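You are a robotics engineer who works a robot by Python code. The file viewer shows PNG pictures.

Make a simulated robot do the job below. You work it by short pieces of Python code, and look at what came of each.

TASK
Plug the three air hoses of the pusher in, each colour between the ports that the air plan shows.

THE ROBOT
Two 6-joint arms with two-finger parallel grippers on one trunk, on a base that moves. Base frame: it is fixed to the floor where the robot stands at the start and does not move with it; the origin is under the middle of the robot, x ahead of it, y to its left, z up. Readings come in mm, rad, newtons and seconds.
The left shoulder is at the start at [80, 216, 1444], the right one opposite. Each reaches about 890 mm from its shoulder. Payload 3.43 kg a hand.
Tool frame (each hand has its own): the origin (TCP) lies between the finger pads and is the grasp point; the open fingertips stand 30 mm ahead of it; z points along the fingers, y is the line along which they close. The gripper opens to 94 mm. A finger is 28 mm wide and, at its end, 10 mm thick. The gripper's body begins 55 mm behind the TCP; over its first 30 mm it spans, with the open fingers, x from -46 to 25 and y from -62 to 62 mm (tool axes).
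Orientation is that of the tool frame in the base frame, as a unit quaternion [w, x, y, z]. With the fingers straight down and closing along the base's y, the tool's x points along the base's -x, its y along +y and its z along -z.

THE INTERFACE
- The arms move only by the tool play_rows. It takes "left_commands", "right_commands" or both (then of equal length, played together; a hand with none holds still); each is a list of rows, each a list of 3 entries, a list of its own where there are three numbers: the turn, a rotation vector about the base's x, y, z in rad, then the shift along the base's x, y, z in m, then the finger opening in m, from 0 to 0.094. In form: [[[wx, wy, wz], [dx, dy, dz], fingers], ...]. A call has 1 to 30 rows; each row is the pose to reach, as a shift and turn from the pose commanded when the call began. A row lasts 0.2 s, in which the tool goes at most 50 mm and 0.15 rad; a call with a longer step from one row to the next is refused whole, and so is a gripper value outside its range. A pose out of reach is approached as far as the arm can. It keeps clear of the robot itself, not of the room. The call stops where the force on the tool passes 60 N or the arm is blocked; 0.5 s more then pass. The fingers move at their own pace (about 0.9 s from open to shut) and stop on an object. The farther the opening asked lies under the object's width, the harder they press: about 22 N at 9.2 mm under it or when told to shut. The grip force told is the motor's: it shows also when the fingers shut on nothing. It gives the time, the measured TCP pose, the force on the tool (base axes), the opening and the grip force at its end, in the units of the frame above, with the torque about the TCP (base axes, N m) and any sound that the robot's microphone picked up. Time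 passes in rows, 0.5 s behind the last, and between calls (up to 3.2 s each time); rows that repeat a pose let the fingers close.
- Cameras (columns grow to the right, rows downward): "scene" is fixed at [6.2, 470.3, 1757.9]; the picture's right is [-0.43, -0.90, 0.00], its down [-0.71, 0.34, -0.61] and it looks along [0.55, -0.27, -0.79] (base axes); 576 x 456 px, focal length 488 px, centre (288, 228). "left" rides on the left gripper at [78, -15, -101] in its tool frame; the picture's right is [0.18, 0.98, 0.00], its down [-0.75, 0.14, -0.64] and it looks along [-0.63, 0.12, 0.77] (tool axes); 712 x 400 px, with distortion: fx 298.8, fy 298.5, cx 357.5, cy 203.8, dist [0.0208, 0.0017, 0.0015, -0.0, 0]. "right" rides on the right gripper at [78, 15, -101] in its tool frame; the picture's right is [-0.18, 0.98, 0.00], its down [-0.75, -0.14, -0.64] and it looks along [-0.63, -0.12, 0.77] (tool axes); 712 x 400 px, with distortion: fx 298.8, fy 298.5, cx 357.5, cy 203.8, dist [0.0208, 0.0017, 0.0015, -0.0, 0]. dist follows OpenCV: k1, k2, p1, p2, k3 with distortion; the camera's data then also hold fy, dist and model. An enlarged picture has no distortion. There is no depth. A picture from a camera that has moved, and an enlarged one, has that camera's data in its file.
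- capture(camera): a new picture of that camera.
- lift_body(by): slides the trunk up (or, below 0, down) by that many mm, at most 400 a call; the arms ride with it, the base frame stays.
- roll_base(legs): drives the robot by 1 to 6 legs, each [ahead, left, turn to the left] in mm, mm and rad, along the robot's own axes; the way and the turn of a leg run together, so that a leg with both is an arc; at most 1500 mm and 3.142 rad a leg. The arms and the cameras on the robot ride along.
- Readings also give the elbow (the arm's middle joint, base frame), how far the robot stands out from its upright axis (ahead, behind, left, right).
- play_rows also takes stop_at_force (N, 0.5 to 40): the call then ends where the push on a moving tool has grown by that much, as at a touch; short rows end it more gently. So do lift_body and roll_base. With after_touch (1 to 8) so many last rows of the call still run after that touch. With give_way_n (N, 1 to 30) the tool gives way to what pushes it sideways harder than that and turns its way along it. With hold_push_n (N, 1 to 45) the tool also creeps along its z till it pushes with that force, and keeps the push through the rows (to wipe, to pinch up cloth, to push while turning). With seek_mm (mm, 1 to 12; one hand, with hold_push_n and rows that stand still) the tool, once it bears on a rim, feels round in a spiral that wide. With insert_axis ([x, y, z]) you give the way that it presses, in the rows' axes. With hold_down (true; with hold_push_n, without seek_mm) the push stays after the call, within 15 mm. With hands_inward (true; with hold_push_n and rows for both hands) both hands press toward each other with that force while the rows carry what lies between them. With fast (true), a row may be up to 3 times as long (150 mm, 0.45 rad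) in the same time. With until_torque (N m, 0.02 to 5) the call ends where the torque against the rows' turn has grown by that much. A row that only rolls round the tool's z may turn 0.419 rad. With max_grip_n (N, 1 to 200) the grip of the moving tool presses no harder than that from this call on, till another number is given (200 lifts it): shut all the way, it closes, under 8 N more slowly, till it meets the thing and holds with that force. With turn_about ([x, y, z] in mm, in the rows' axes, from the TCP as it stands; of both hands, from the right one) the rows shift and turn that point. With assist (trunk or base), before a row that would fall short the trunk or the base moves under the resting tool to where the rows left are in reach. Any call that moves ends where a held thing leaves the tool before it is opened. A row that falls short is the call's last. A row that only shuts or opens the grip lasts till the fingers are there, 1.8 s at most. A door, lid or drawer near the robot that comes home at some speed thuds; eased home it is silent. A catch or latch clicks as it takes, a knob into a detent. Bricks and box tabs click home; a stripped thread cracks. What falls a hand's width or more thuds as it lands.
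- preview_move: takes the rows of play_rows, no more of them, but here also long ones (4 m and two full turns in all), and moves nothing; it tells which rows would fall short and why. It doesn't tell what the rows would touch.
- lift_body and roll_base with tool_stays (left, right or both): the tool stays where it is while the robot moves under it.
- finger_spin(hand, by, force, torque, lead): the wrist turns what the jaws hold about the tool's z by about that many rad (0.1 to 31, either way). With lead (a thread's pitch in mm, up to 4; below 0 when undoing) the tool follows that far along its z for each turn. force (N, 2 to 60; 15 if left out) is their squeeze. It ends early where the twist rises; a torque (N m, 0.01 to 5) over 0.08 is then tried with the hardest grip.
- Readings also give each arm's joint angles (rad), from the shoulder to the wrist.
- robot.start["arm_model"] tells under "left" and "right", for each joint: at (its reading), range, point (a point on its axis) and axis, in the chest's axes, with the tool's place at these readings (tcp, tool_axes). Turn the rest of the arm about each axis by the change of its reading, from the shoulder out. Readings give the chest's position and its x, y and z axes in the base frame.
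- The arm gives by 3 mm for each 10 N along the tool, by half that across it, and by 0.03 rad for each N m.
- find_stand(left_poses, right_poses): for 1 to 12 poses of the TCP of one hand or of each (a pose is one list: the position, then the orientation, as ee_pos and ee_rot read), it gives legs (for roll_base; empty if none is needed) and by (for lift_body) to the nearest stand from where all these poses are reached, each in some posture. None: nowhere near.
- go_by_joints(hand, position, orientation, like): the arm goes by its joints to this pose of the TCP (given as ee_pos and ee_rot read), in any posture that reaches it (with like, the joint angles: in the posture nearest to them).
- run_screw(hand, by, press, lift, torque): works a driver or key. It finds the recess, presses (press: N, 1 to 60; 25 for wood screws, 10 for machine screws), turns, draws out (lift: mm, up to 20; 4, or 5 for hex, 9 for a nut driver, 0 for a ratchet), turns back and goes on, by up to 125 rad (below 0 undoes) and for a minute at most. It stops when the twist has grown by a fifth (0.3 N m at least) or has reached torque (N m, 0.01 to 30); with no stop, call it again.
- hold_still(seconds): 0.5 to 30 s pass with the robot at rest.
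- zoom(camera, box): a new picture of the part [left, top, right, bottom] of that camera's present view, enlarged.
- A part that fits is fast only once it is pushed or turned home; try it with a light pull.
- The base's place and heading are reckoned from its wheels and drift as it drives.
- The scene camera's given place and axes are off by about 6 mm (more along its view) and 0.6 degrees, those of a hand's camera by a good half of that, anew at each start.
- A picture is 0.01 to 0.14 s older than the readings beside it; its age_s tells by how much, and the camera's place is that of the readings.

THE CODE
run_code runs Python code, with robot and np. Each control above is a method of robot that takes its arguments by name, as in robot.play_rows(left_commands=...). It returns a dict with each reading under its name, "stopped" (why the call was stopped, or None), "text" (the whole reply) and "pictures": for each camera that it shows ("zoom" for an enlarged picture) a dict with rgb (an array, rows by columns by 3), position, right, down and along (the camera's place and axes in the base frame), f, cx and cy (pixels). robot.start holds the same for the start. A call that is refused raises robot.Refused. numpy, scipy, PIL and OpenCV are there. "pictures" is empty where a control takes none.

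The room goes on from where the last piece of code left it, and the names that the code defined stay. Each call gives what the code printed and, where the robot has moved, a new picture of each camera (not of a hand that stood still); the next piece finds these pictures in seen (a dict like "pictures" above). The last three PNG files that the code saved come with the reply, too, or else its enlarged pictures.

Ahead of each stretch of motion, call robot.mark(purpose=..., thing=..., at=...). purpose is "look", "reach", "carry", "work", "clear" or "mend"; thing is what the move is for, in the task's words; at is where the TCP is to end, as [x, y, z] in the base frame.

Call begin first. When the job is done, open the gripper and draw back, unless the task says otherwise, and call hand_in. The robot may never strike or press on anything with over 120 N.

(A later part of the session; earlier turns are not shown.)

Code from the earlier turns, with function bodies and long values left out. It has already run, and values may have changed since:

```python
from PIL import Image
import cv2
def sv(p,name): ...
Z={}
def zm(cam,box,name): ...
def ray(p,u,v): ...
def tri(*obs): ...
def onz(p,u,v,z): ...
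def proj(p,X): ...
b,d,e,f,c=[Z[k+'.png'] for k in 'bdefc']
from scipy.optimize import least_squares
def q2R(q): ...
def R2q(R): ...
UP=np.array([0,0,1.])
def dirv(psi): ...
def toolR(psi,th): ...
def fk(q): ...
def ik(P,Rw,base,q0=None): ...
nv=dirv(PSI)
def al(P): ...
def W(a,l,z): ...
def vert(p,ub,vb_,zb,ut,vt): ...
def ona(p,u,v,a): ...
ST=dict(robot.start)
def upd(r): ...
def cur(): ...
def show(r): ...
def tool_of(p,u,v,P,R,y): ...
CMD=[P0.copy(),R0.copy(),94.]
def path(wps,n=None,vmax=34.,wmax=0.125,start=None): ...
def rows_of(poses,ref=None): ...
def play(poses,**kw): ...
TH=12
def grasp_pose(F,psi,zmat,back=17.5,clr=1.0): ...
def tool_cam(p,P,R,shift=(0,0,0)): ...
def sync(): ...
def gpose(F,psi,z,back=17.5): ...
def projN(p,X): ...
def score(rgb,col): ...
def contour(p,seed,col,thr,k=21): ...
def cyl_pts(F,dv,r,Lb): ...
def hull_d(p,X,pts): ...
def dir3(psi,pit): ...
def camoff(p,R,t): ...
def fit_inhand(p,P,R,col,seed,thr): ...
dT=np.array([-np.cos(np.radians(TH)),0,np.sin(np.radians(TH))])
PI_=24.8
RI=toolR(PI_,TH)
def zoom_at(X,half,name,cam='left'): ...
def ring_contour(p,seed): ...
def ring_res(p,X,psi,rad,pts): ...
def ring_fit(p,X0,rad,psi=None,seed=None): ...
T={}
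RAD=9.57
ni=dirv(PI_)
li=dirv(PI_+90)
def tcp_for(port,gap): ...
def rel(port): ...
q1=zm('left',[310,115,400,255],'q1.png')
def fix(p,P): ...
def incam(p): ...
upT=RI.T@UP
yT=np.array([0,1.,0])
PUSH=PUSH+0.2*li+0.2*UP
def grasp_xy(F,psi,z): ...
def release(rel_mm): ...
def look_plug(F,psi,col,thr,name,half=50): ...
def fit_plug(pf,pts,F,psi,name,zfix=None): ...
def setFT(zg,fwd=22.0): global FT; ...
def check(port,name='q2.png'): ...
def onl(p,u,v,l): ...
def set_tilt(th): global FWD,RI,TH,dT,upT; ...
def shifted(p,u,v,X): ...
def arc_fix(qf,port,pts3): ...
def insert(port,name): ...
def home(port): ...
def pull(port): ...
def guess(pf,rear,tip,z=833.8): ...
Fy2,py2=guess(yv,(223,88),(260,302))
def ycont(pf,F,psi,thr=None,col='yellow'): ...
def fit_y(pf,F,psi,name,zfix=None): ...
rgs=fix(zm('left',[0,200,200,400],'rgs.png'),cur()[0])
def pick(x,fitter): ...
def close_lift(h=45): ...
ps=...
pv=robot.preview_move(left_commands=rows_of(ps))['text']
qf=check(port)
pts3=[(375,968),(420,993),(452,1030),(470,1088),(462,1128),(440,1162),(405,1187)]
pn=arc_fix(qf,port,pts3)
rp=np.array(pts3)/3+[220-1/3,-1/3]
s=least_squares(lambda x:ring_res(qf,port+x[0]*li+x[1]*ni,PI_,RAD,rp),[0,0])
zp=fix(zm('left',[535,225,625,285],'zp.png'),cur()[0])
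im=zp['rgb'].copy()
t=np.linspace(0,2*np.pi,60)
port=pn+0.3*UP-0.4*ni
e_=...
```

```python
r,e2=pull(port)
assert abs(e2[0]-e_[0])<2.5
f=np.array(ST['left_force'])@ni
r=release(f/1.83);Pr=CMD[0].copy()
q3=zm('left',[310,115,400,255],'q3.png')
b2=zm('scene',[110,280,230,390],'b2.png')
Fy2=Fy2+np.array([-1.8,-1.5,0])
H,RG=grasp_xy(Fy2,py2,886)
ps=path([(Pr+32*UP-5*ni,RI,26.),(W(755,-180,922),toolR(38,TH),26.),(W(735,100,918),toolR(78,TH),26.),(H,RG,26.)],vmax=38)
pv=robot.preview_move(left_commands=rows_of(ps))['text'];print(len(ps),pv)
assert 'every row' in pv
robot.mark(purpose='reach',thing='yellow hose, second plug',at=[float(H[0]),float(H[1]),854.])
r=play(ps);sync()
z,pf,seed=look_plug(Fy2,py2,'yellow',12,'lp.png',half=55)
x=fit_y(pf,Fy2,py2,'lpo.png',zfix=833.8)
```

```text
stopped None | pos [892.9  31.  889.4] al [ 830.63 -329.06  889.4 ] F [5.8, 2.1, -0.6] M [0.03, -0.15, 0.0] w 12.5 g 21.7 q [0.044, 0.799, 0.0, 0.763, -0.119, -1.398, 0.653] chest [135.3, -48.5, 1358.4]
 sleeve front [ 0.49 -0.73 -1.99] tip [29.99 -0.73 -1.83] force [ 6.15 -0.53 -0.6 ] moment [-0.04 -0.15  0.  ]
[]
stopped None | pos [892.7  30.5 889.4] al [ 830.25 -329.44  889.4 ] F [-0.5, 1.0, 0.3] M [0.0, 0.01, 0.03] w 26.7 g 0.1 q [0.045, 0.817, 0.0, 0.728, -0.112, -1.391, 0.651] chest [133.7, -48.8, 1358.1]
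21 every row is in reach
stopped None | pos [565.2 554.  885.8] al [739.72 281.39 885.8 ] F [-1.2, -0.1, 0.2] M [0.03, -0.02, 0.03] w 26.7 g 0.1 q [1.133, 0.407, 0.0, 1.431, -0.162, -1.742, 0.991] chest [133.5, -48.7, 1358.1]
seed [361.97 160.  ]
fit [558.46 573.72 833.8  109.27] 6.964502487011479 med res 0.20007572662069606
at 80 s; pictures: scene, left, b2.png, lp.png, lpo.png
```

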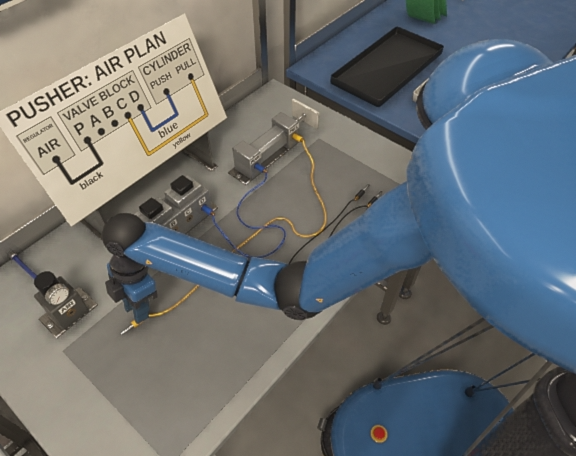

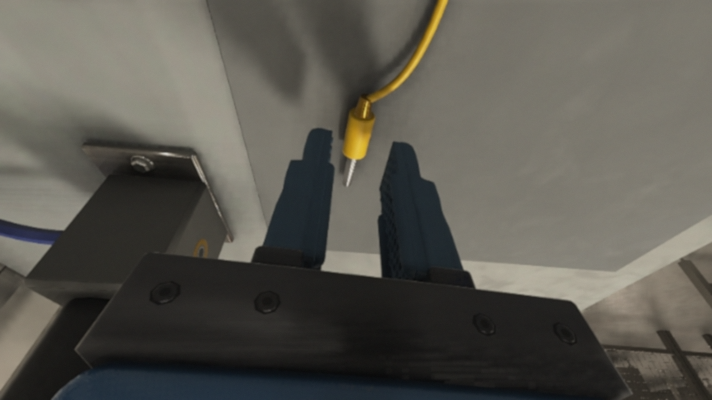

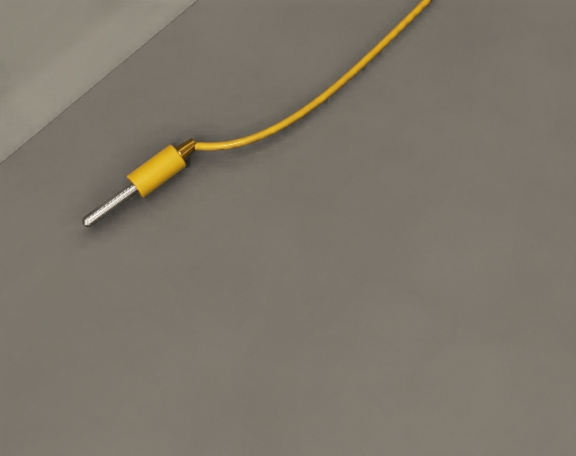

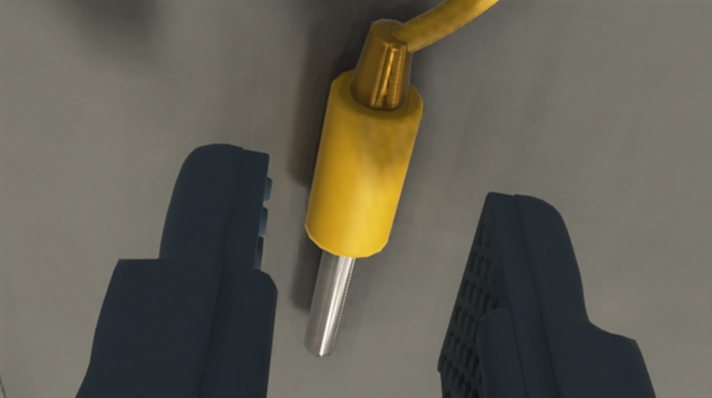

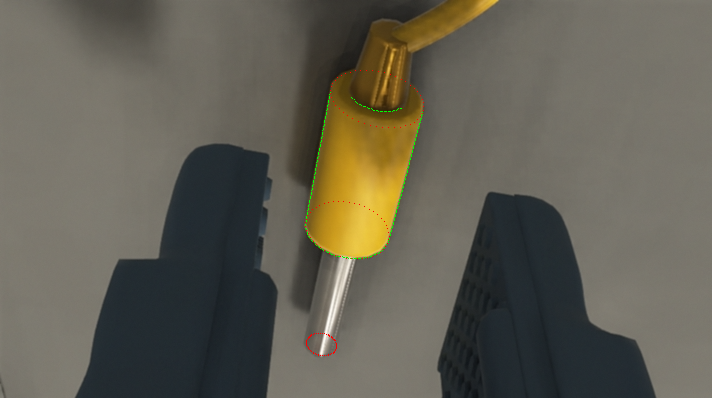

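```python
def close_lift2(o,psi,h=45,want=19.0):
    fn=o[0]+(o[2]+20.3)*0.93;sh=fn-want
    if abs(sh)<0.8: sh=0
    f=ST['left_force'][2]
    G,RG=CMD[0]+sh*dirv(psi)+max(0,f-1.5)*0.3*UP,CMD[1]
    r=play([(G,RG,19.),(G,RG,0.),(G,RG,0.)])
    assert 11<r['left_width']<15
    return G,RG
o=pick(x,fit_y)
assert 16<o[0]<25 and abs(o[1])<2.5
G,RG=close_lift2(o,x[3])
port=W(843.7,50.2,868.5)
robot.mark(purpose='carry',thing='yellow hose, second plug, to port C',at=[float(v) for v in tcp_for(port,38)])
r=play(path([(G+45*UP,RG,0.)],n=5));sync()
g1=zm('left',[325,120,385,245],'g1.png')
assert r['left_width']>11
ps=path([(W(742,160,902),toolR(62,TH),0.),(tcp_for(port,54)+5*UP+6*li,RI,0.),(tcp_for(port,39)-2*li,RI,0.)],vmax=28,wmax=0.115)
pv=robot.preview_move(left_commands=rows_of(ps))['text'];print(len(ps),pv)
assert 'every row' in pv
r=play(ps);rel(port)
qf=check(port)
```

```text
stopped None | pos [565.6 555.  856.2] al [740.49 282.14 856.2 ] F [0.3, 0.3, -0.2] M [-0.01, -0.02, 0.0] w 24.3 g 0.0 q [1.131, 0.393, 0.0, 1.354, -0.162, -1.646, 1.005] chest [133.4, -48.8, 1358.1]
stopped stopped in row 3 (left hand): the force on the tool changed by as much as was asked; the commanded pose now lies on the row's line, as far along as the tool got | pos [564.2 554.8 853.9] al [739.13 282.52 853.9 ] F [-0.2, 0.1, 0.9] M [-0.02, 0.01, 0.01] w 24.4 g 0.3 q [1.131, 0.394, 0.0, 1.347, -0.164, -1.641, 1.007] chest [133.3, -48.8, 1358.1]
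fit [557.31 574.94 832.23 109.54] 7 med res 0.37329652687031967
fwd,lat,h [ 21.28  -0.14 -21.67]
stopped None | pos [564.7 554.4 853.2] al [739.42 281.95 853.2 ] F [-0.6, -0.1, 0.5] M [-0.04, 0.03, -0.01] w 12.8 g 21.8 q [1.133, 0.394, 0.0, 1.349, -0.164, -1.642, 1.005] chest [133.4, -48.8, 1358.1]
stopped None | pos [563.9 556.2 900.8] al [739.41 283.92 900.8 ] F [0.2, 0.1, 0.0] M [0.0, -0.01, 0.0] w 12.8 g 22.4 q [1.134, 0.41, 0.0, 1.466, -0.166, -1.773, 0.983] chest [133.4, -48.7, 1358.1]
17 every row is in reach
stopped None | pos [701.5 358.6 890.3] al [786.39  47.76 890.3 ] F [-0.5, 0.6, 0.0] M [-0.03, 0.03, 0.01] w 12.8 g 22.4 q [0.723, 0.288, 0.0, 1.618, 0.01, -1.716, -0.028] chest [133.6, -48.8, 1358.1]
 sleeve front [-37.05  -1.54  -0.31] tip [-7.55 -1.37 -0.32] force [-0.2   0.75  0.  ] moment [-0.01  0.04  0.01]
at 88 s; pictures: scene, left, g1.png, q2.png, chk.png
```

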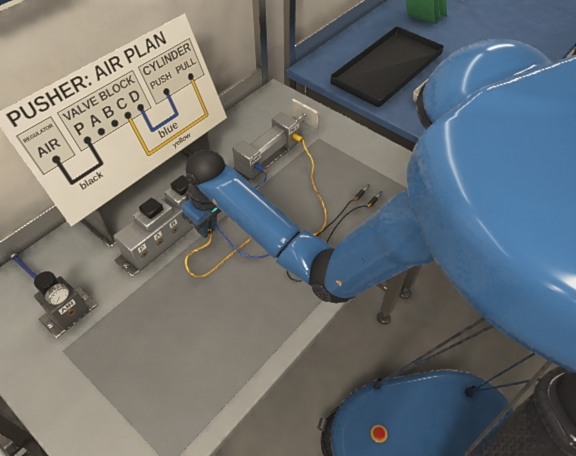

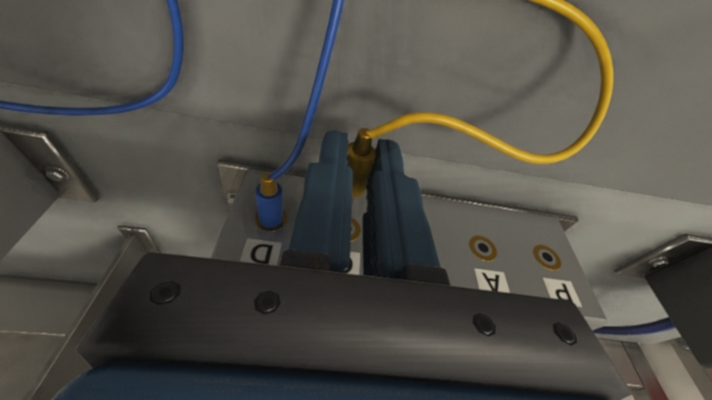

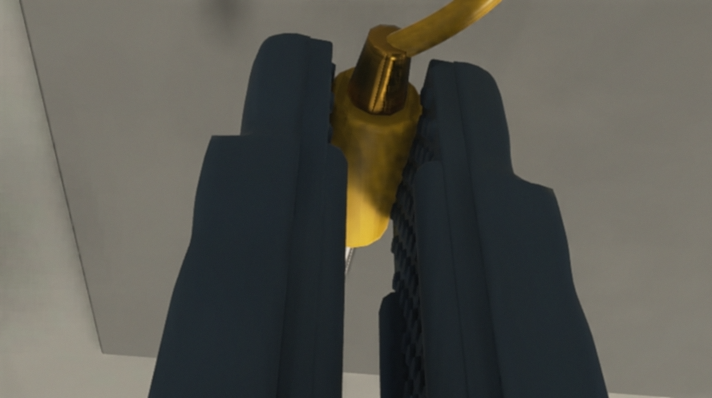

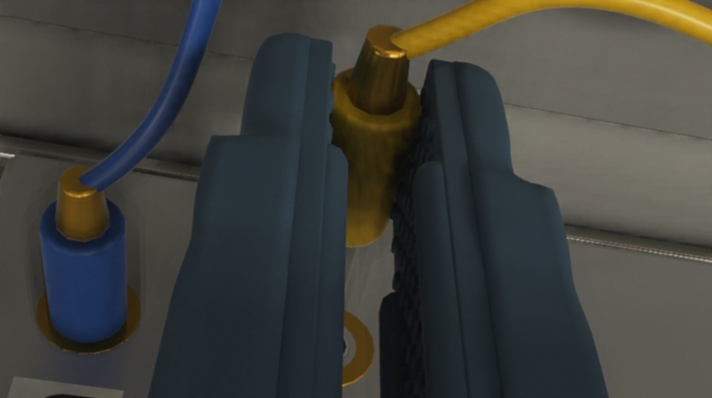

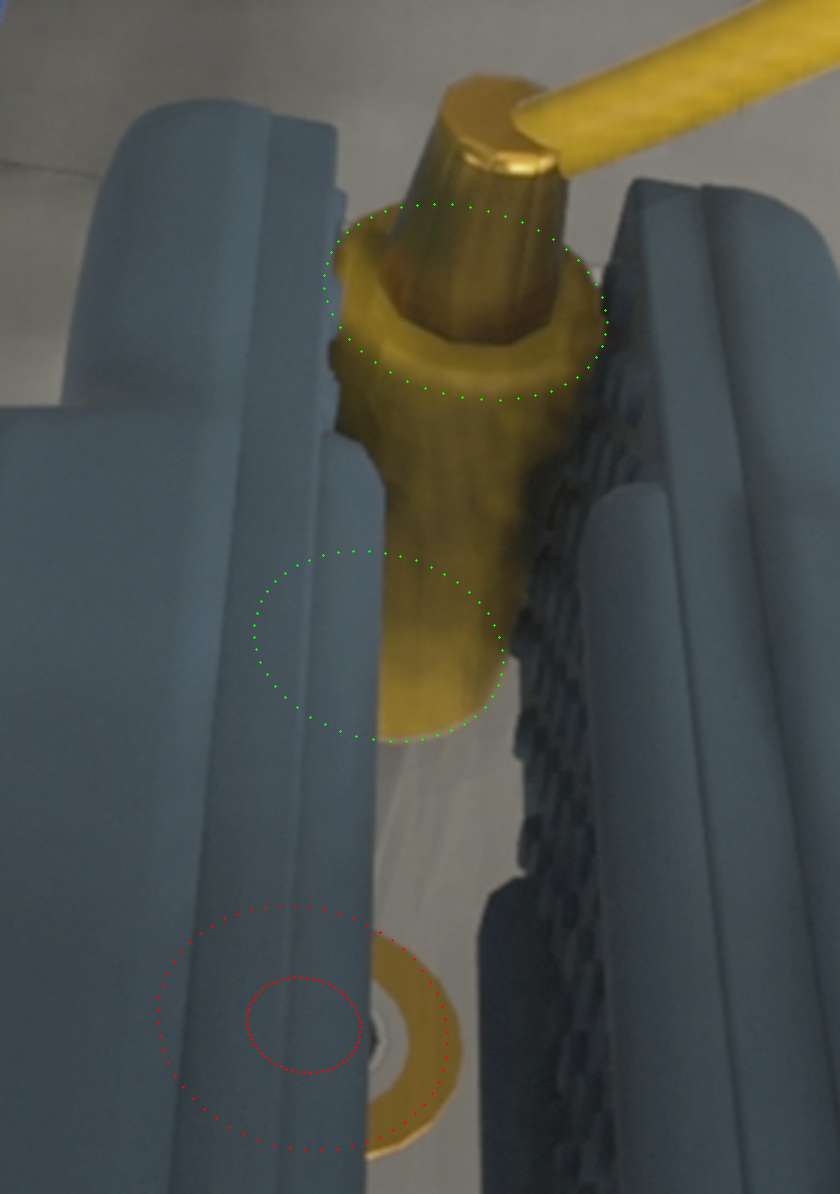

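```python
pn=arc_fix(qf,port,[(374,930),(415,955),(445,990),(463,1045),(456,1090),(430,1126),(398,1148),(368,1159)]);print(al(pn))
est=[]
for n,k,box in [('A',2,[446,226,521,268]),('P',3,[509,236,584,278])]:
    z=fix(zm('left',box,'r%s.png'%n),cur()[0]);X,sd=ring_fit(z,pn+45*k*li,RAD,PI_,seed=(356,200));T[n+'3']=X;est.append(X-45.37*k*li);print(n,al(X),'-> C',al(est[-1]))
em=np.mean(est,0)
port=pn+((em-pn)@ni)*ni+(em[2]-pn[2])*UP;print(al(port))
r,e_=insert(port,'yellow plug into port C')
if e_[0]>-25:
    r,e_=home(port)
q2=zm('left',[325,120,385,245],'q2.png')
```

```text
ring offset [1.12 0.65] [ 0.06  0.05 -0.02 -0.04 -0.   -0.03  0.02  0.09]
[843.68  51.32 869.15]
A [840.78 142.05 869.93] -> C [842.68  51.33 869.93]
P [839.67 187.37 870.08] -> C [842.52  51.29 870.08]
[842.6  51.3 870. ]
 sleeve front [-35.98  -2.67  -1.81] tip [-6.48 -2.49 -1.83] force [-0.2   0.75  0.  ] moment [-0.01  0.04  0.01]
stopped None | pos [711.9 367.  890.7] al [799.29  51.3  890.7 ] F [1.3, 0.0, -1.6] M [-0.07, 0.05, -0.09] w 12.8 g 22.6 q [0.723, 0.325, 0.0, 1.569, 0.002, -1.703, -0.044] chest [133.9, -48.8, 1358.1]
 sleeve front [-23.05   0.63  -1.45] tip [ 6.45  0.48 -1.51] force [ 1.18 -0.55 -1.6 ] moment [-0.04  0.07 -0.09]
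 sleeve front [-23.05   0.63  -1.45] tip [ 6.45  0.48 -1.51] force [ 1.18 -0.55 -1.6 ] moment [-0.04  0.07 -0.09]
stopped None | pos [734.2 377.3 891.8] al [823.85  51.81 891.8 ] F [-13.4, -8.1, 0.1] M [-0.18, 0.31, 0.0] w 12.8 g 21.9 q [0.719, 0.408, 0.0, 1.442, 0.002, -1.677, -0.04] chest [131.2, -51.5, 1358.0]
 sleeve front [ 1.15  0.7  -0.67] tip [30.65  0.61 -1.21] force [-15.56  -1.73   0.1 ] moment [-0.03  0.36  0.  ]
['heard: snap']
at 93 s; pictures: scene, left, rA.png, rP.png, q2.png
```

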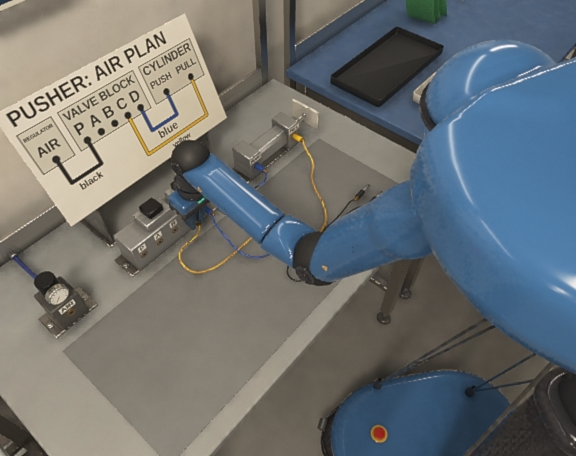

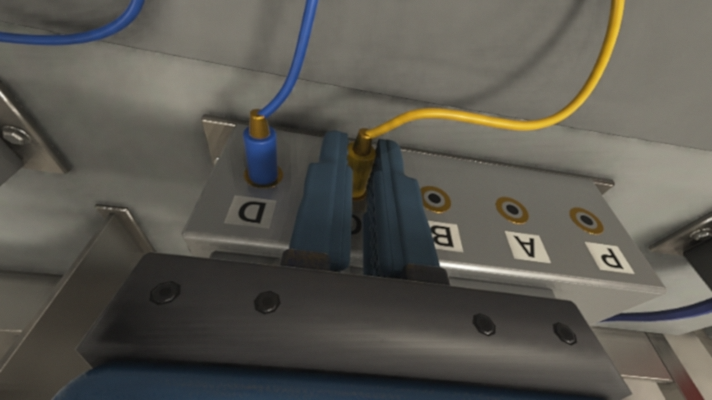

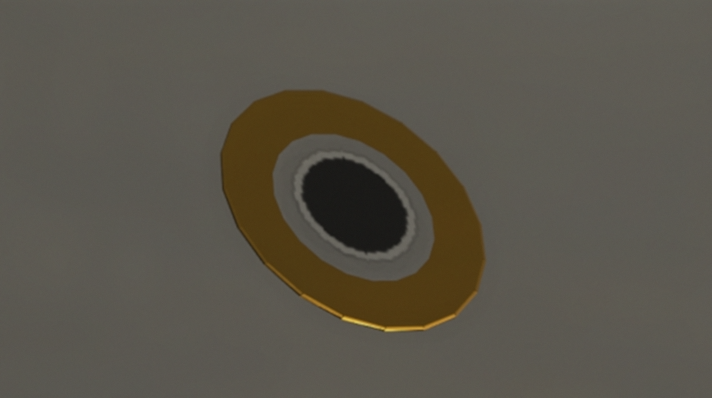

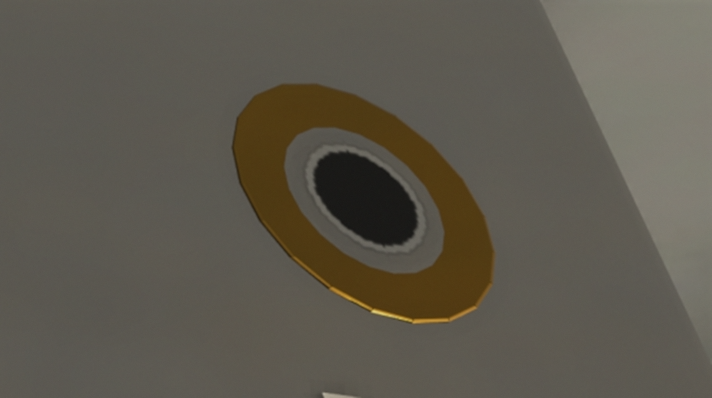

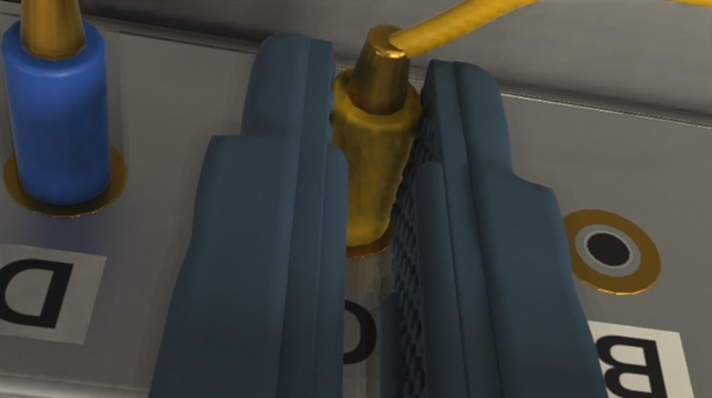

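```python
r,e2=pull(port)
assert abs(e2[0]-e_[0])<2.5
f=np.array(ST['left_force'])@ni
r=release(f/1.83);Pr=CMD[0].copy()
q3=zm('left',[250,115,410,255],'q3.png')
c2=zm('scene',[270,170,400,290],'c2.png')
pl=[(365,112),(342,124),(315,163),(280,200),(220,245),(160,295),(120,340),(106,385),(120,413),(150,423),(185,408),(215,370),(240,320),(262,265),(295,207),(335,167),(375,143),(414,140)]
PL=np.array([onz(c,u,v,828) for u,v in pl]);print('black length',np.linalg.norm(np.diff(PL,axis=0),axis=1).sum())
off=W(3,18,0)
A_=onz(c,365,112,833)+off;B_=onz(c,416,56,833)+off;dv=(B_-A_)/np.linalg.norm(B_-A_);Fk1=A_+36*dv;pk1=np.degrees(np.arctan2(dv[1],dv[0]));Fk1[2]=833.8
A_=onz(c,414,140,833)+off;B_=onz(c,464,82,833)+off;dv=(B_-A_)/np.linalg.norm(B_-A_);Fk2=A_+36*dv;pk2=np.degrees(np.arctan2(dv[1],dv[0]));Fk2[2]=833.8
print(Fk1,pk1,al(Fk1),Fk2,pk2)
H,RG=grasp_xy(Fk1,pk1,890)
ps=path([(Pr+32*UP-5*ni,RI,26.),(W(720,-80,920),toolR(-10,TH),26.),(H,RG,26.)],vmax=36)
pv=robot.preview_move(left_commands=rows_of(ps))['text'];print(len(ps),pv)
```

```text
stopped None | pos [733.8 375.8 888.8] al [822.88  50.59 888.8 ] F [8.3, 2.1, -2.7] M [0.06, -0.08, -0.05] w 12.8 g 22.4 q [0.721, 0.377, 0.0, 1.492, 0.002, -1.667, -0.04] chest [136.6, -47.9, 1358.7]
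 sleeve front [ 0.7  -0.6  -3.18] tip [30.2  -0.81 -3.  ] force [ 8.42 -1.58 -2.7 ] moment [ 0.02 -0.1  -0.05]
[]
stopped None | pos [732.2 375.4 891.6] al [821.25  50.87 891.6 ] F [0.5, 0.9, -0.2] M [-0.02, 0.0, 0.0] w 25.7 g 0.0 q [0.721, 0.387, 0.0, 1.478, 0.002, -1.67, -0.042] chest [133.0, -49.8, 1358.2]
black length 616.4122889686803
[674.82 -47.66 833.8 ] -63.30087957712359 [ 599.3  -313.84  833.8 ] [640.19 -64.03 833.8 ] -62.850877147410316
17 every row is in reach
at 95 s; pictures: scene, left, q3.png, c2.png
```

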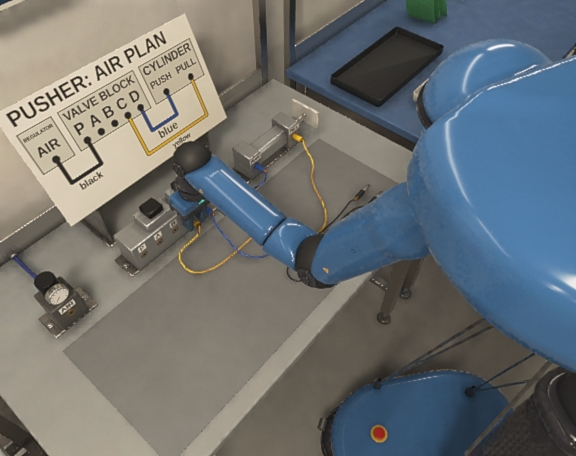

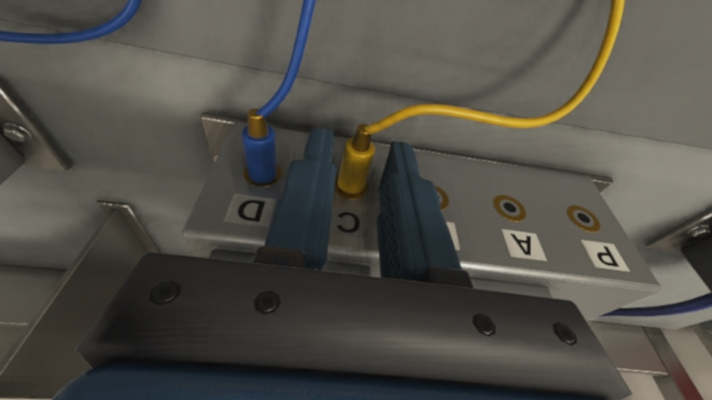

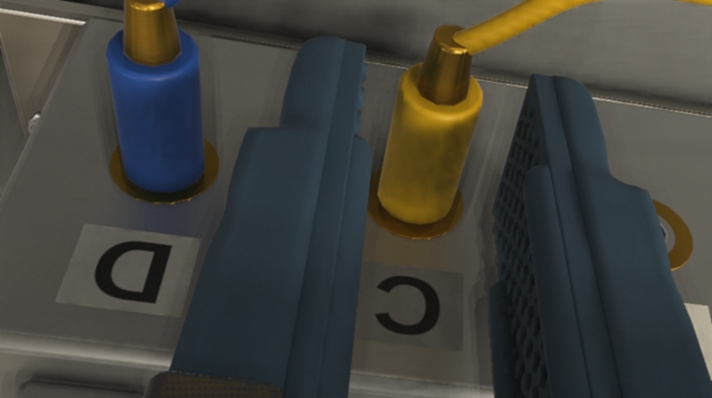

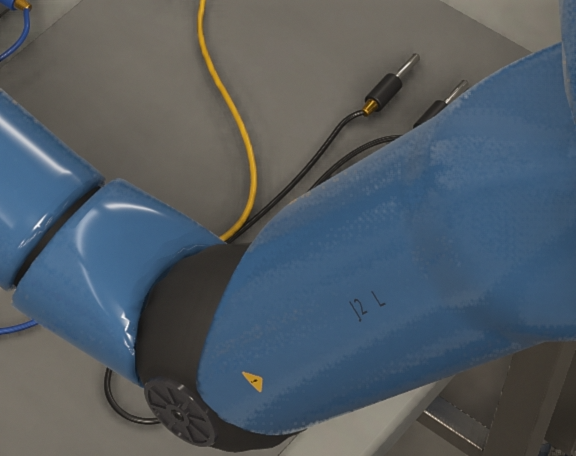

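```python
robot.mark(purpose='reach',thing='black hose, first plug',at=[float(H[0]),float(H[1]),854.])
r=play(ps);sync()
z,pf,seed=look_plug(Fk1,pk1,'black',12,'lp.png',half=60)
```

```text
stopped None | pos [665.6 -31.7 890.3] al [ 597.24 -295.52  890.3 ] F [0.7, -0.6, 0.2] M [-0.01, -0.03, -0.01] w 25.7 g 0.2 q [-0.087, 0.175, 0.0, 1.78, 0.134, -1.812, -0.726] chest [132.7, -49.9, 1358.2]
seed [370.54 172.91]
at 99 s; pictures: scene, left, lp.png
```

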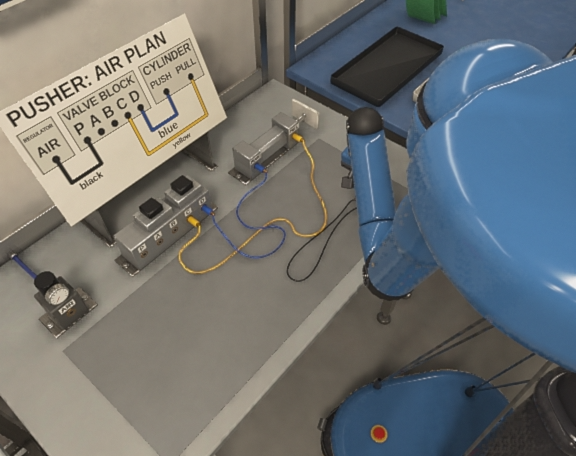

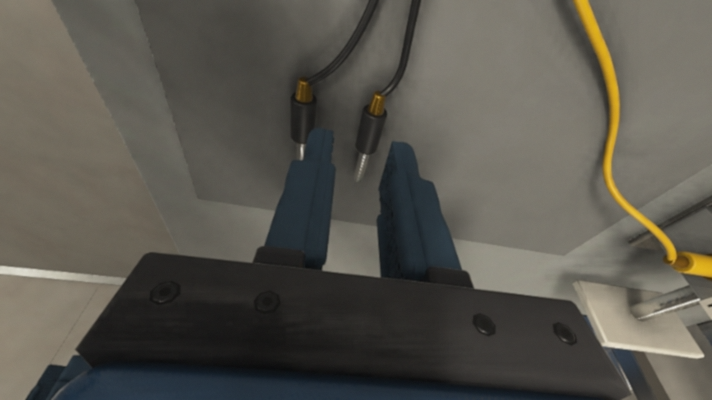

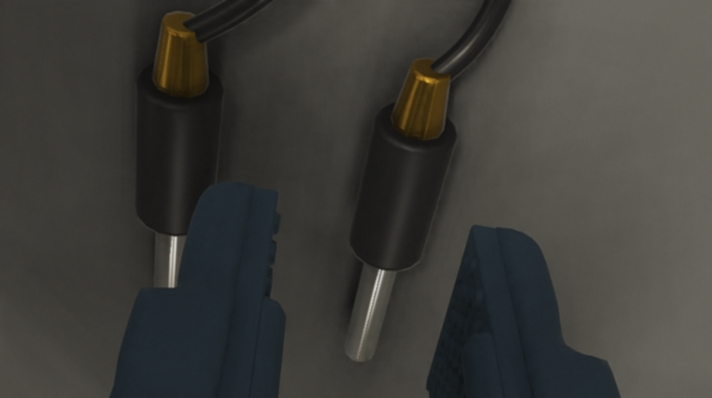

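```python
def fit_pts(pf,pts,F,psi,name,zfix=833.8):
    pts=np.array(pts,float)
    s=least_squares(lambda x:hull_d(pf,cyl_pts(np.r_[x[:2],zfix],dirv(x[2]),x[3],25.2),pts),np.r_[F[:2],psi,7]);x=np.r_[s.x[:2],zfix,s.x[2]];rr=s.x[3]
    im=np.clip((pf['rgb']/255.)**0.6*255,0,255).astype(np.uint8)
    for q in projN(pf,np.r_[cyl_pts(x[:3],dirv(x[3]),rr,25.4),cyl_pts(x[:3]+28*dirv(x[3]),dirv(x[3]),2.8,0.1)]): cv2.circle(im,tuple(np.round(q).astype(int)),0,(255,0,0),-1)
    Image.fromarray(im).save(name);print('fit',x,rr,'res',s.fun);return x
x=fit_pts(pf,[(375,120),(363,180),(351,240),(358,258),(385,270),(410,266),(422,255),(433,215),(445,175),(457,135),(381,108),(452,118)],Fk1,pk1,'lpo.png')
print(guess(pf,(416,125),(360,353)))
xk2=fit_pts(pf,[(137,90),(137,150),(137,210),(148,227),(170,235),(220,150),(223,95),(142,72),(215,76)],Fk2,pk2,'lpo2.png')
G,RG=grasp_xy(x[:3],x[3],855.3)
r=play(path([(G,RG,24.)],n=5))
if r['left_force'][2]<1.2:
    r=play([(G-k*UP,RG,24.) for k in (1,2,3,4)],stop_at_force=1.5)
pre=fix(zm('left',[320,115,390,230],'pre.png'),cur()[0])
def pre_overlay(psi):
    im=np.clip((pre['rgb']/255.)**0.6*255,0,255).astype(np.uint8)
    Ft=19*dT-20.3*upT
    for q in projN(incam(pre),np.r_[cyl_pts(Ft,dT,7,25.4),cyl_pts(Ft+28*dT,dT,2.8,0.1)]): cv2.circle(im,tuple(np.round(q).astype(int)),0,(255,0,0),-1)
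    Image.fromarray(im).save('preo.png')
pre_overlay(x[3])
```

```text
fit [680.72 -46.51 833.8  -62.89] 6.785186836004691 res [ 0.17 -0.75 -1.08  1.68  1.23 -0.6  -0.03 -0.73 -0.47 -0.06  0.08  1.75]
len 54.35753414370106
(array([680.78, -46.6 , 833.8 ]), np.float64(-62.51813282690383))
fit [646.83 -64.06 833.8  -62.71] 6.7494518948911555 res [ 0.12  0.2   0.35 -0.19 -0.85  0.95 -0.12 -0.22 -0.81]
stopped None | pos [673.7 -27.3 855.9] al [ 606.42 -294.73  855.9 ] F [0.8, -0.4, 0.2] M [0.02, -0.01, 0.01] w 23.5 g 0.1 q [-0.068, 0.173, 0.0, 1.67, 0.145, -1.707, -0.747] chest [132.9, -49.9, 1358.2]
stopped stopped in row 4 (left hand): the force on the tool changed by as much as was asked; the commanded pose now lies on the row's line, as far along as the tool got | pos [674.4 -28.  854.8] al [ 606.79 -295.65  854.8 ] F [0.0, -0.3, 0.5] M [0.02, 0.01, -0.04] w 23.5 g 0.1 q [-0.068, 0.173, 0.0, 1.665, 0.143, -1.702, -0.747] chest [132.8, -49.9, 1358.2]
at 102 s; pictures: scene, left, lpo2.png, pre.png, preo.png
```

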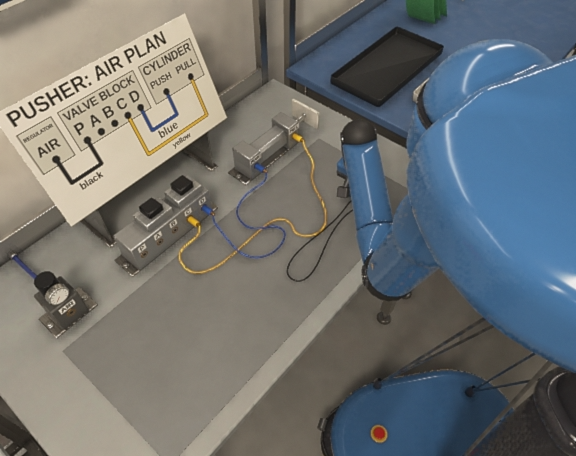

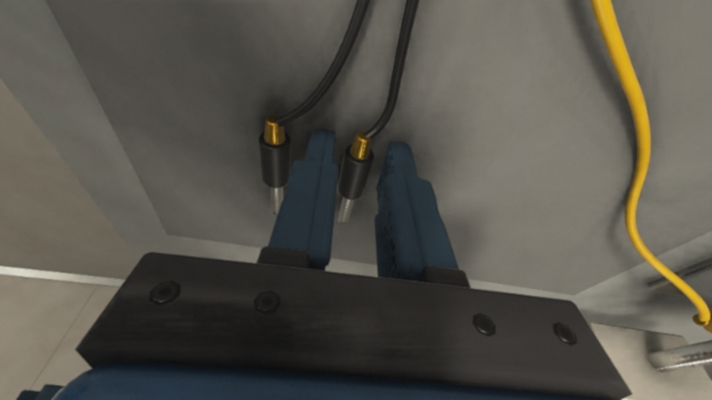

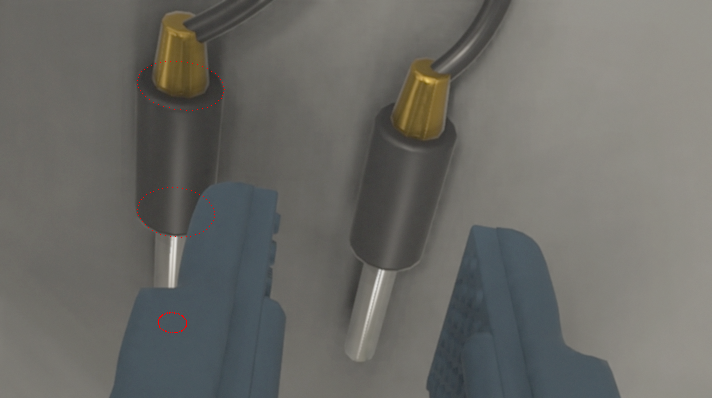

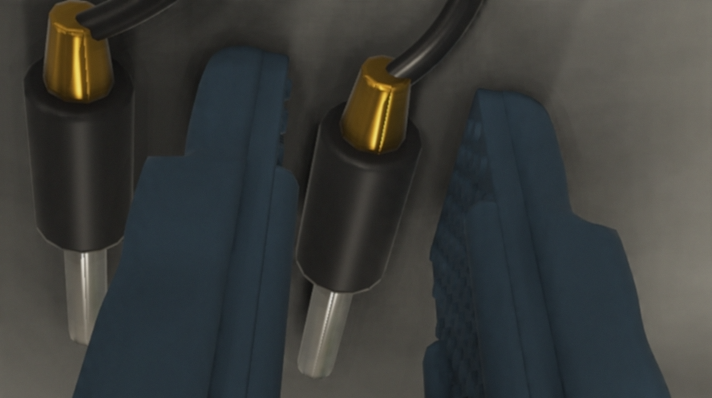

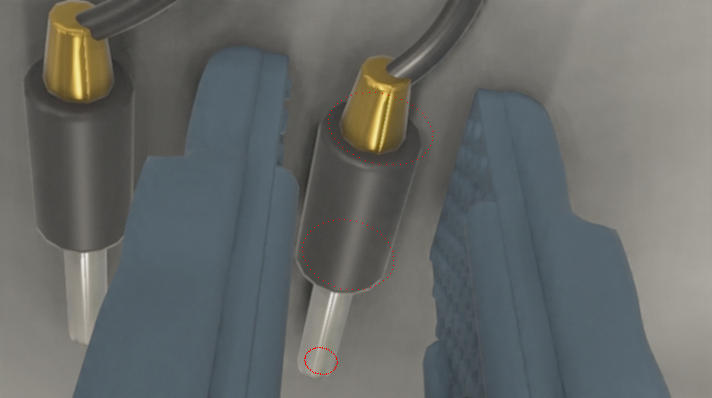

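```python
G,RG=CMD[0]+1.5*dirv(x[3])-0.8*dirv(x[3]+90)-0.4*UP,CMD[1]
r=play([(G,RG,19.),(G,RG,0.),(G,RG,0.)])
assert 11<r['left_width']<15
port=W(840.6,185.8,869.0)
robot.mark(purpose='carry',thing='black hose, first plug, to port P',at=[float(v) for v in tcp_for(port,38)])
r=play(path([(G+48*UP,RG,0.)],n=5));sync()
g1=zm('left',[325,120,385,245],'g1.png')
assert r['left_width']>11
ps=path([(W(615,-120,905),toolR(-35,TH),0.),(W(625,80,905),toolR(0,TH),0.),(W(700,185,908),toolR(22,TH),0.),(tcp_for(port,56)+8*UP,RI,0.),(tcp_for(port,39)-2*li,RI,0.)],vmax=30,wmax=0.115)
pv=robot.preview_move(left_commands=rows_of(ps))['text'];print(len(ps),pv)
assert 'every row' in pv
r=play(ps);rel(port)
qf=check(port)
```

```text
stopped None | pos [672.5 -30.2 854.1] al [ 604.16 -296.91  854.1 ] F [0.6, -0.1, -0.8] M [0.02, 0.04, -0.03] w 12.7 g 22.1 q [-0.075, 0.169, 0.0, 1.669, 0.138, -1.7, -0.742] chest [132.8, -50.0, 1358.2]
stopped None | pos [672.9 -28.9 901.8] al [ 605.05 -295.88  901.8 ] F [-0.3, 0.0, -0.1] M [0.01, 0.04, -0.04] w 12.6 g 22.7 q [-0.073, 0.199, 0.0, 1.782, 0.145, -1.843, -0.721] chest [133.0, -49.9, 1358.2]
23 every row is in reach
stopped None | pos [644.3 479.1 890.4] al [782.22 181.08 890.4 ] F [-0.4, 0.5, 0.3] M [-0.04, 0.05, 0.0] w 12.6 g 22.3 q [1.007, 0.349, 0.0, 1.532, 0.059, -1.698, -0.309] chest [132.8, -49.8, 1358.2]
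 sleeve front [-38.14  -3.77  -0.68] tip [-8.64 -3.75 -0.65] force [-0.15  0.62  0.3 ] moment [-0.02  0.06  0.  ]
at 109 s; pictures: scene, left, g1.png, q2.png, chk.png
```

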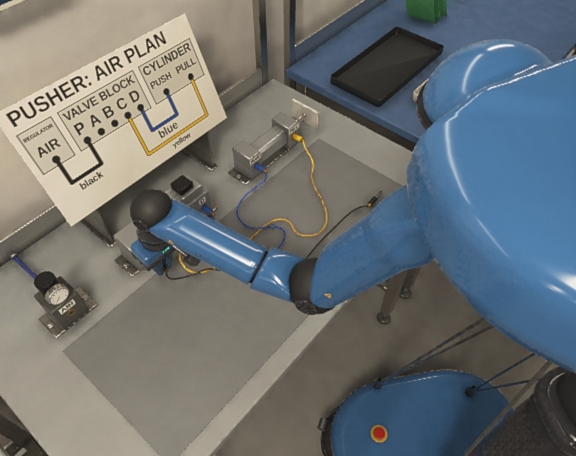

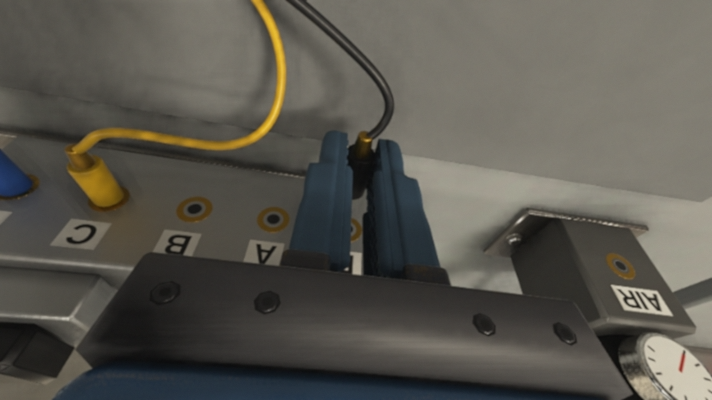

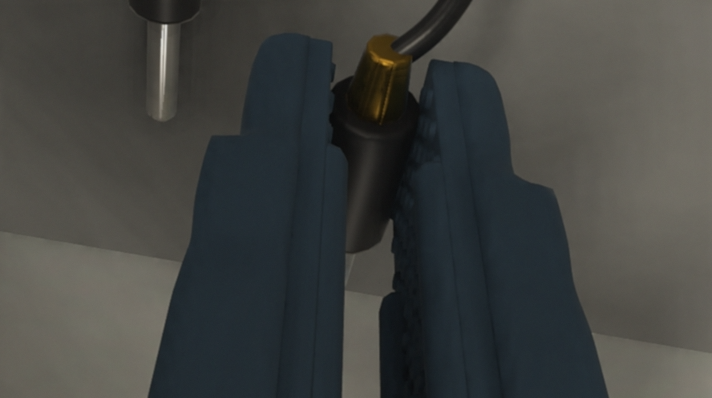

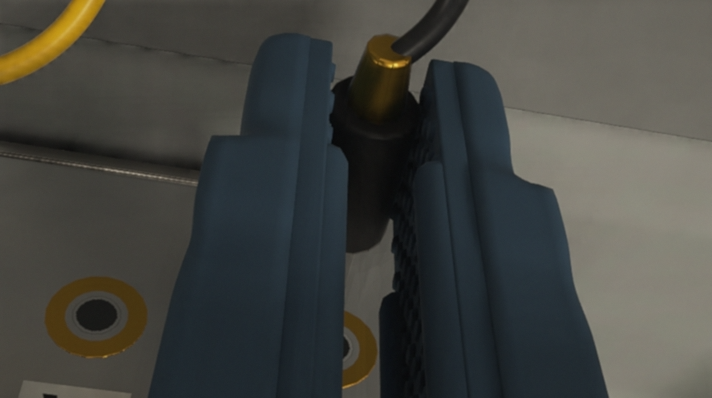

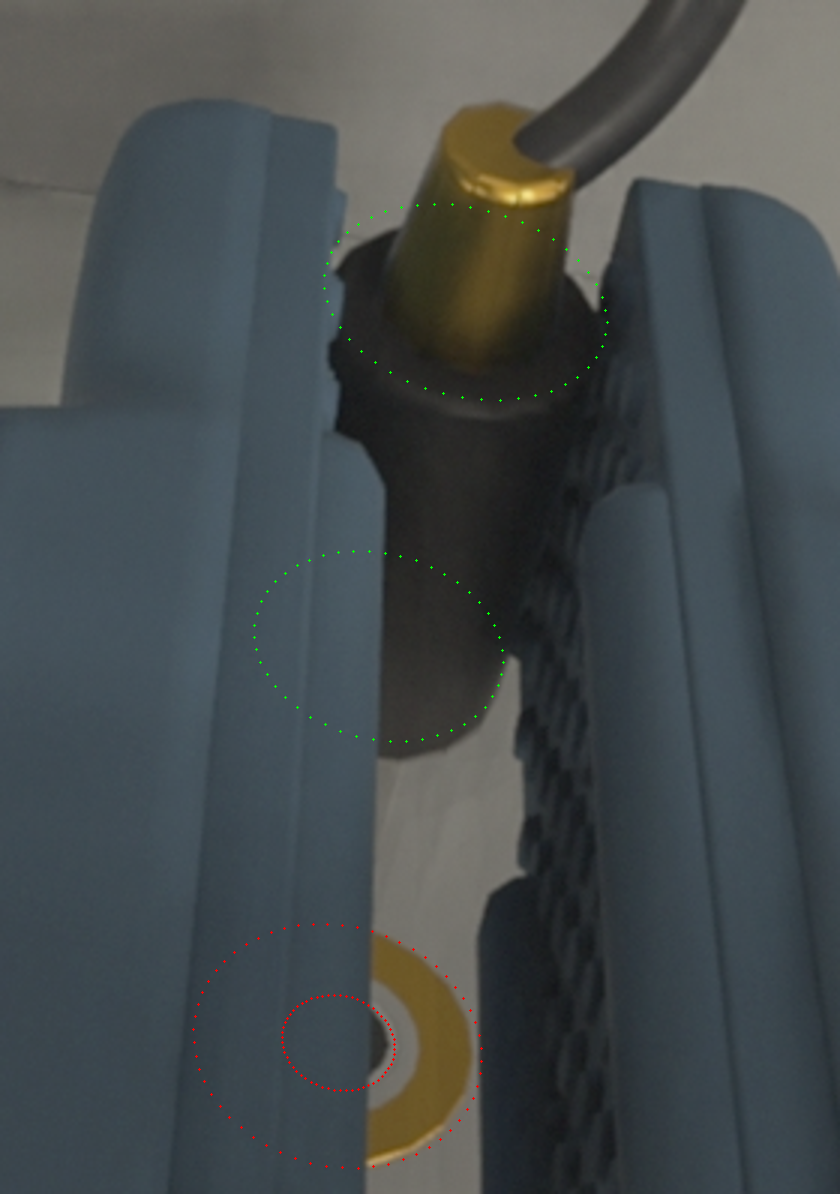

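```python
FT=22.1*dT-22.1*upT-0.3*yT
pn=arc_fix(qf,port,[(372,932),(420,955),(455,995),(473,1050),(465,1095),(440,1130),(405,1153),(368,1165)]);print(al(pn))
est=[]
for n,k,box in [('A',-1,[238,199,309,239]),('B',-2,[159,189,230,229])]:
    z=fix(zm('left',box,'r%s.png'%n),cur()[0]);X,sd=ring_fit(z,pn+45*k*li,RAD,PI_,seed=(356,200));est.append(X-45.37*k*li);print(n,al(X),'-> P',al(est[-1]))
z=fix(zm('left',[584,245,659,287],'rAIR.png'),cur()[0]);AIR,sd=ring_fit(z,pn+187*li,RAD,PI_,seed=(356,200));print('AIR',al(AIR),sd)
gf=fix(zm('left',[560,240,712,400],'gauge.png'),cur()[0])
em=np.mean(est,0)
port=pn+((em-pn)@ni)*ni+(em[2]-pn[2])*UP;print(al(port))
r,e_=insert(port,'black plug into port P')
if e_[0]>-25:
    r,e_=home(port)
q2=zm('left',[325,120,385,245],'q2.png')
```

```text
ring offset [-0.53 -0.08] [-0.06  0.12 -0.01 -0.02 -0.02 -0.03 -0.02  0.08]
[840.61 185.27 868.92]
A [842.28 139.89 868.4 ] -> P [841.33 185.25 868.4 ]
B [843.25  94.39 868.4 ] -> P [841.35 185.11 868.4 ]
AIR [837.01 377.59 868.64] 0.05962375245260958
[841.33 185.28 868.4 ]
 sleeve front [-37.07  -3.23  -0.08] tip [-7.57 -3.21 -0.05] force [-0.15  0.62  0.3 ] moment [-0.02  0.06  0.  ]
stopped None | pos [655.9 489.4 889.4] al [796.97 185.88 889.4 ] F [-0.9, -0.6, -1.5] M [-0.04, 0.03, -0.03] w 12.6 g 21.9 q [1.004, 0.398, 0.0, 1.456, 0.059, -1.674, -0.309] chest [133.0, -49.8, 1358.2]
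 sleeve front [-22.32   1.14  -1.18] tip [ 7.18  1.03 -1.28] force [-1.07 -0.17 -1.5 ] moment [-0.02  0.04 -0.03]
 sleeve front [-22.32   1.14  -1.18] tip [ 7.18  1.03 -1.28] force [-1.07 -0.17 -1.5 ] moment [-0.02  0.04 -0.03]
stopped None | pos [674.8 499.  889.6] al [818.14 187.11 889.6 ] F [-17.9, -9.0, -1.2] M [-0.17, 0.25, 0.0] w 12.6 g 22.3 q [0.986, 0.476, 0.0, 1.326, 0.052, -1.641, -0.293] chest [128.4, -52.4, 1358.4]
 sleeve front [-1.46  1.98 -1.3 ] tip [28.04  1.98 -1.83] force [-20.02  -0.66  -1.2 ] moment [-0.05  0.3   0.  ]
['heard: snap']
at 113 s; pictures: scene, left, rAIR.png, gauge.png, q2.png
```

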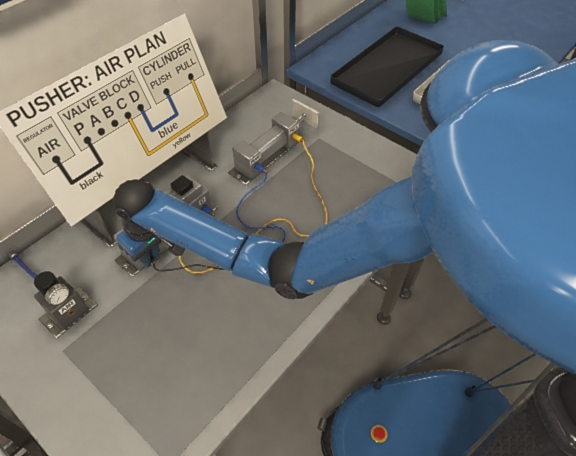

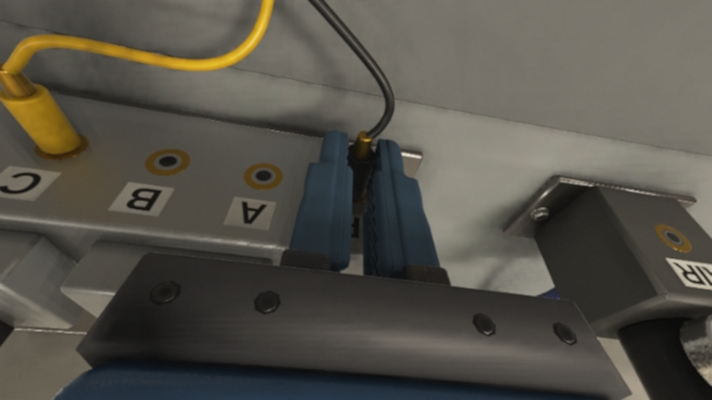

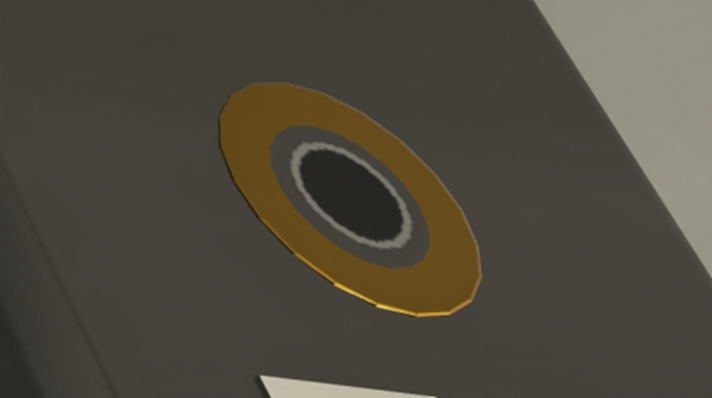

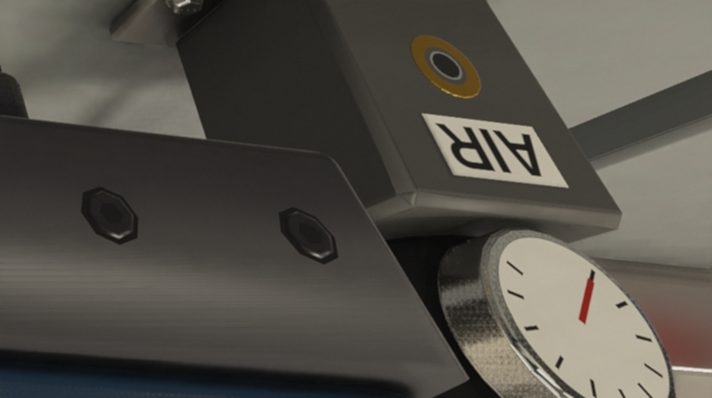

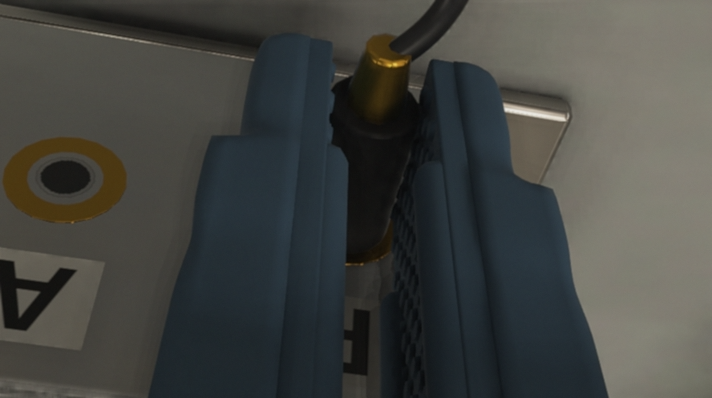

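```python
r,e2=pull(port)
assert abs(e2[0]-e_[0])<3
f=np.array(ST['left_force'])@ni
r=release(f/1.83);Pr=CMD[0].copy()
q3=zm('left',[310,115,400,255],'q3.png')
Xa,ea=tri((gf,446,66),(rgs,301,72));Xg,eg=tri((gf,583,322),(rgs,180,273));print(al(Xa),ea,al(Xg)-al(Xa),eg)
for u,v in [(105,300),(112,352),(140,362),(178,195)]: print(al(ona(rgs,u,v,Xg@nv))-al(Xa))
rs=shifted(Z['rg2.png'],342,318,AIR)
print('scene',al(ona(rs,269,223,Xg@nv))-al(AIR),al(ona(rs,250,180,Xg@nv))-al(AIR))
for a_ in (35,45): print('knob top',a_,al(ona(rs,177,118,AIR@nv+a_))-al(AIR))
c2=zm('scene',[270,170,400,290],'c2.png')
```

```text
stopped None | pos [674.5 497.6 889.6] al [817.3  185.95 889.6 ] F [7.8, 5.0, -3.6] M [0.01, -0.05, 0.02] w 12.6 g 21.5 q [0.991, 0.44, 0.0, 1.389, 0.058, -1.637, -0.298] chest [135.3, -48.8, 1357.2]
 sleeve front [-1.75  0.96 -0.74] tip [27.75  0.98 -0.51] force [ 9.18  1.27 -3.6 ] moment [-0.01 -0.05  0.02]
[]
stopped None | pos [675.9 498.7 890.5] al [819.02 186.39 890.5 ] F [-0.2, -0.1, -0.5] M [-0.03, 0.05, 0.03] w 25.8 g 0.0 q [0.991, 0.449, 0.0, 1.379, 0.056, -1.641, -0.297] chest [133.1, -49.6, 1359.3]
[835.35 373.07 870.44] [1.4, 1.4] [23.86 31.75 56.02] [1.1, 1.1]
[23.86  9.21 68.25]
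[23.86 22.11 78.47]
[23.86 34.47 79.05]
[23.86 11.31 38.46]
scene [22.19 -1.68 35.7 ] [22.19 -4.67 59.3 ]
knob top 35 [35.    0.34 89.59]
knob top 45 [45.   -0.71 77.8 ]
at 116 s; pictures: scene, left, q3.png, c2.png
```

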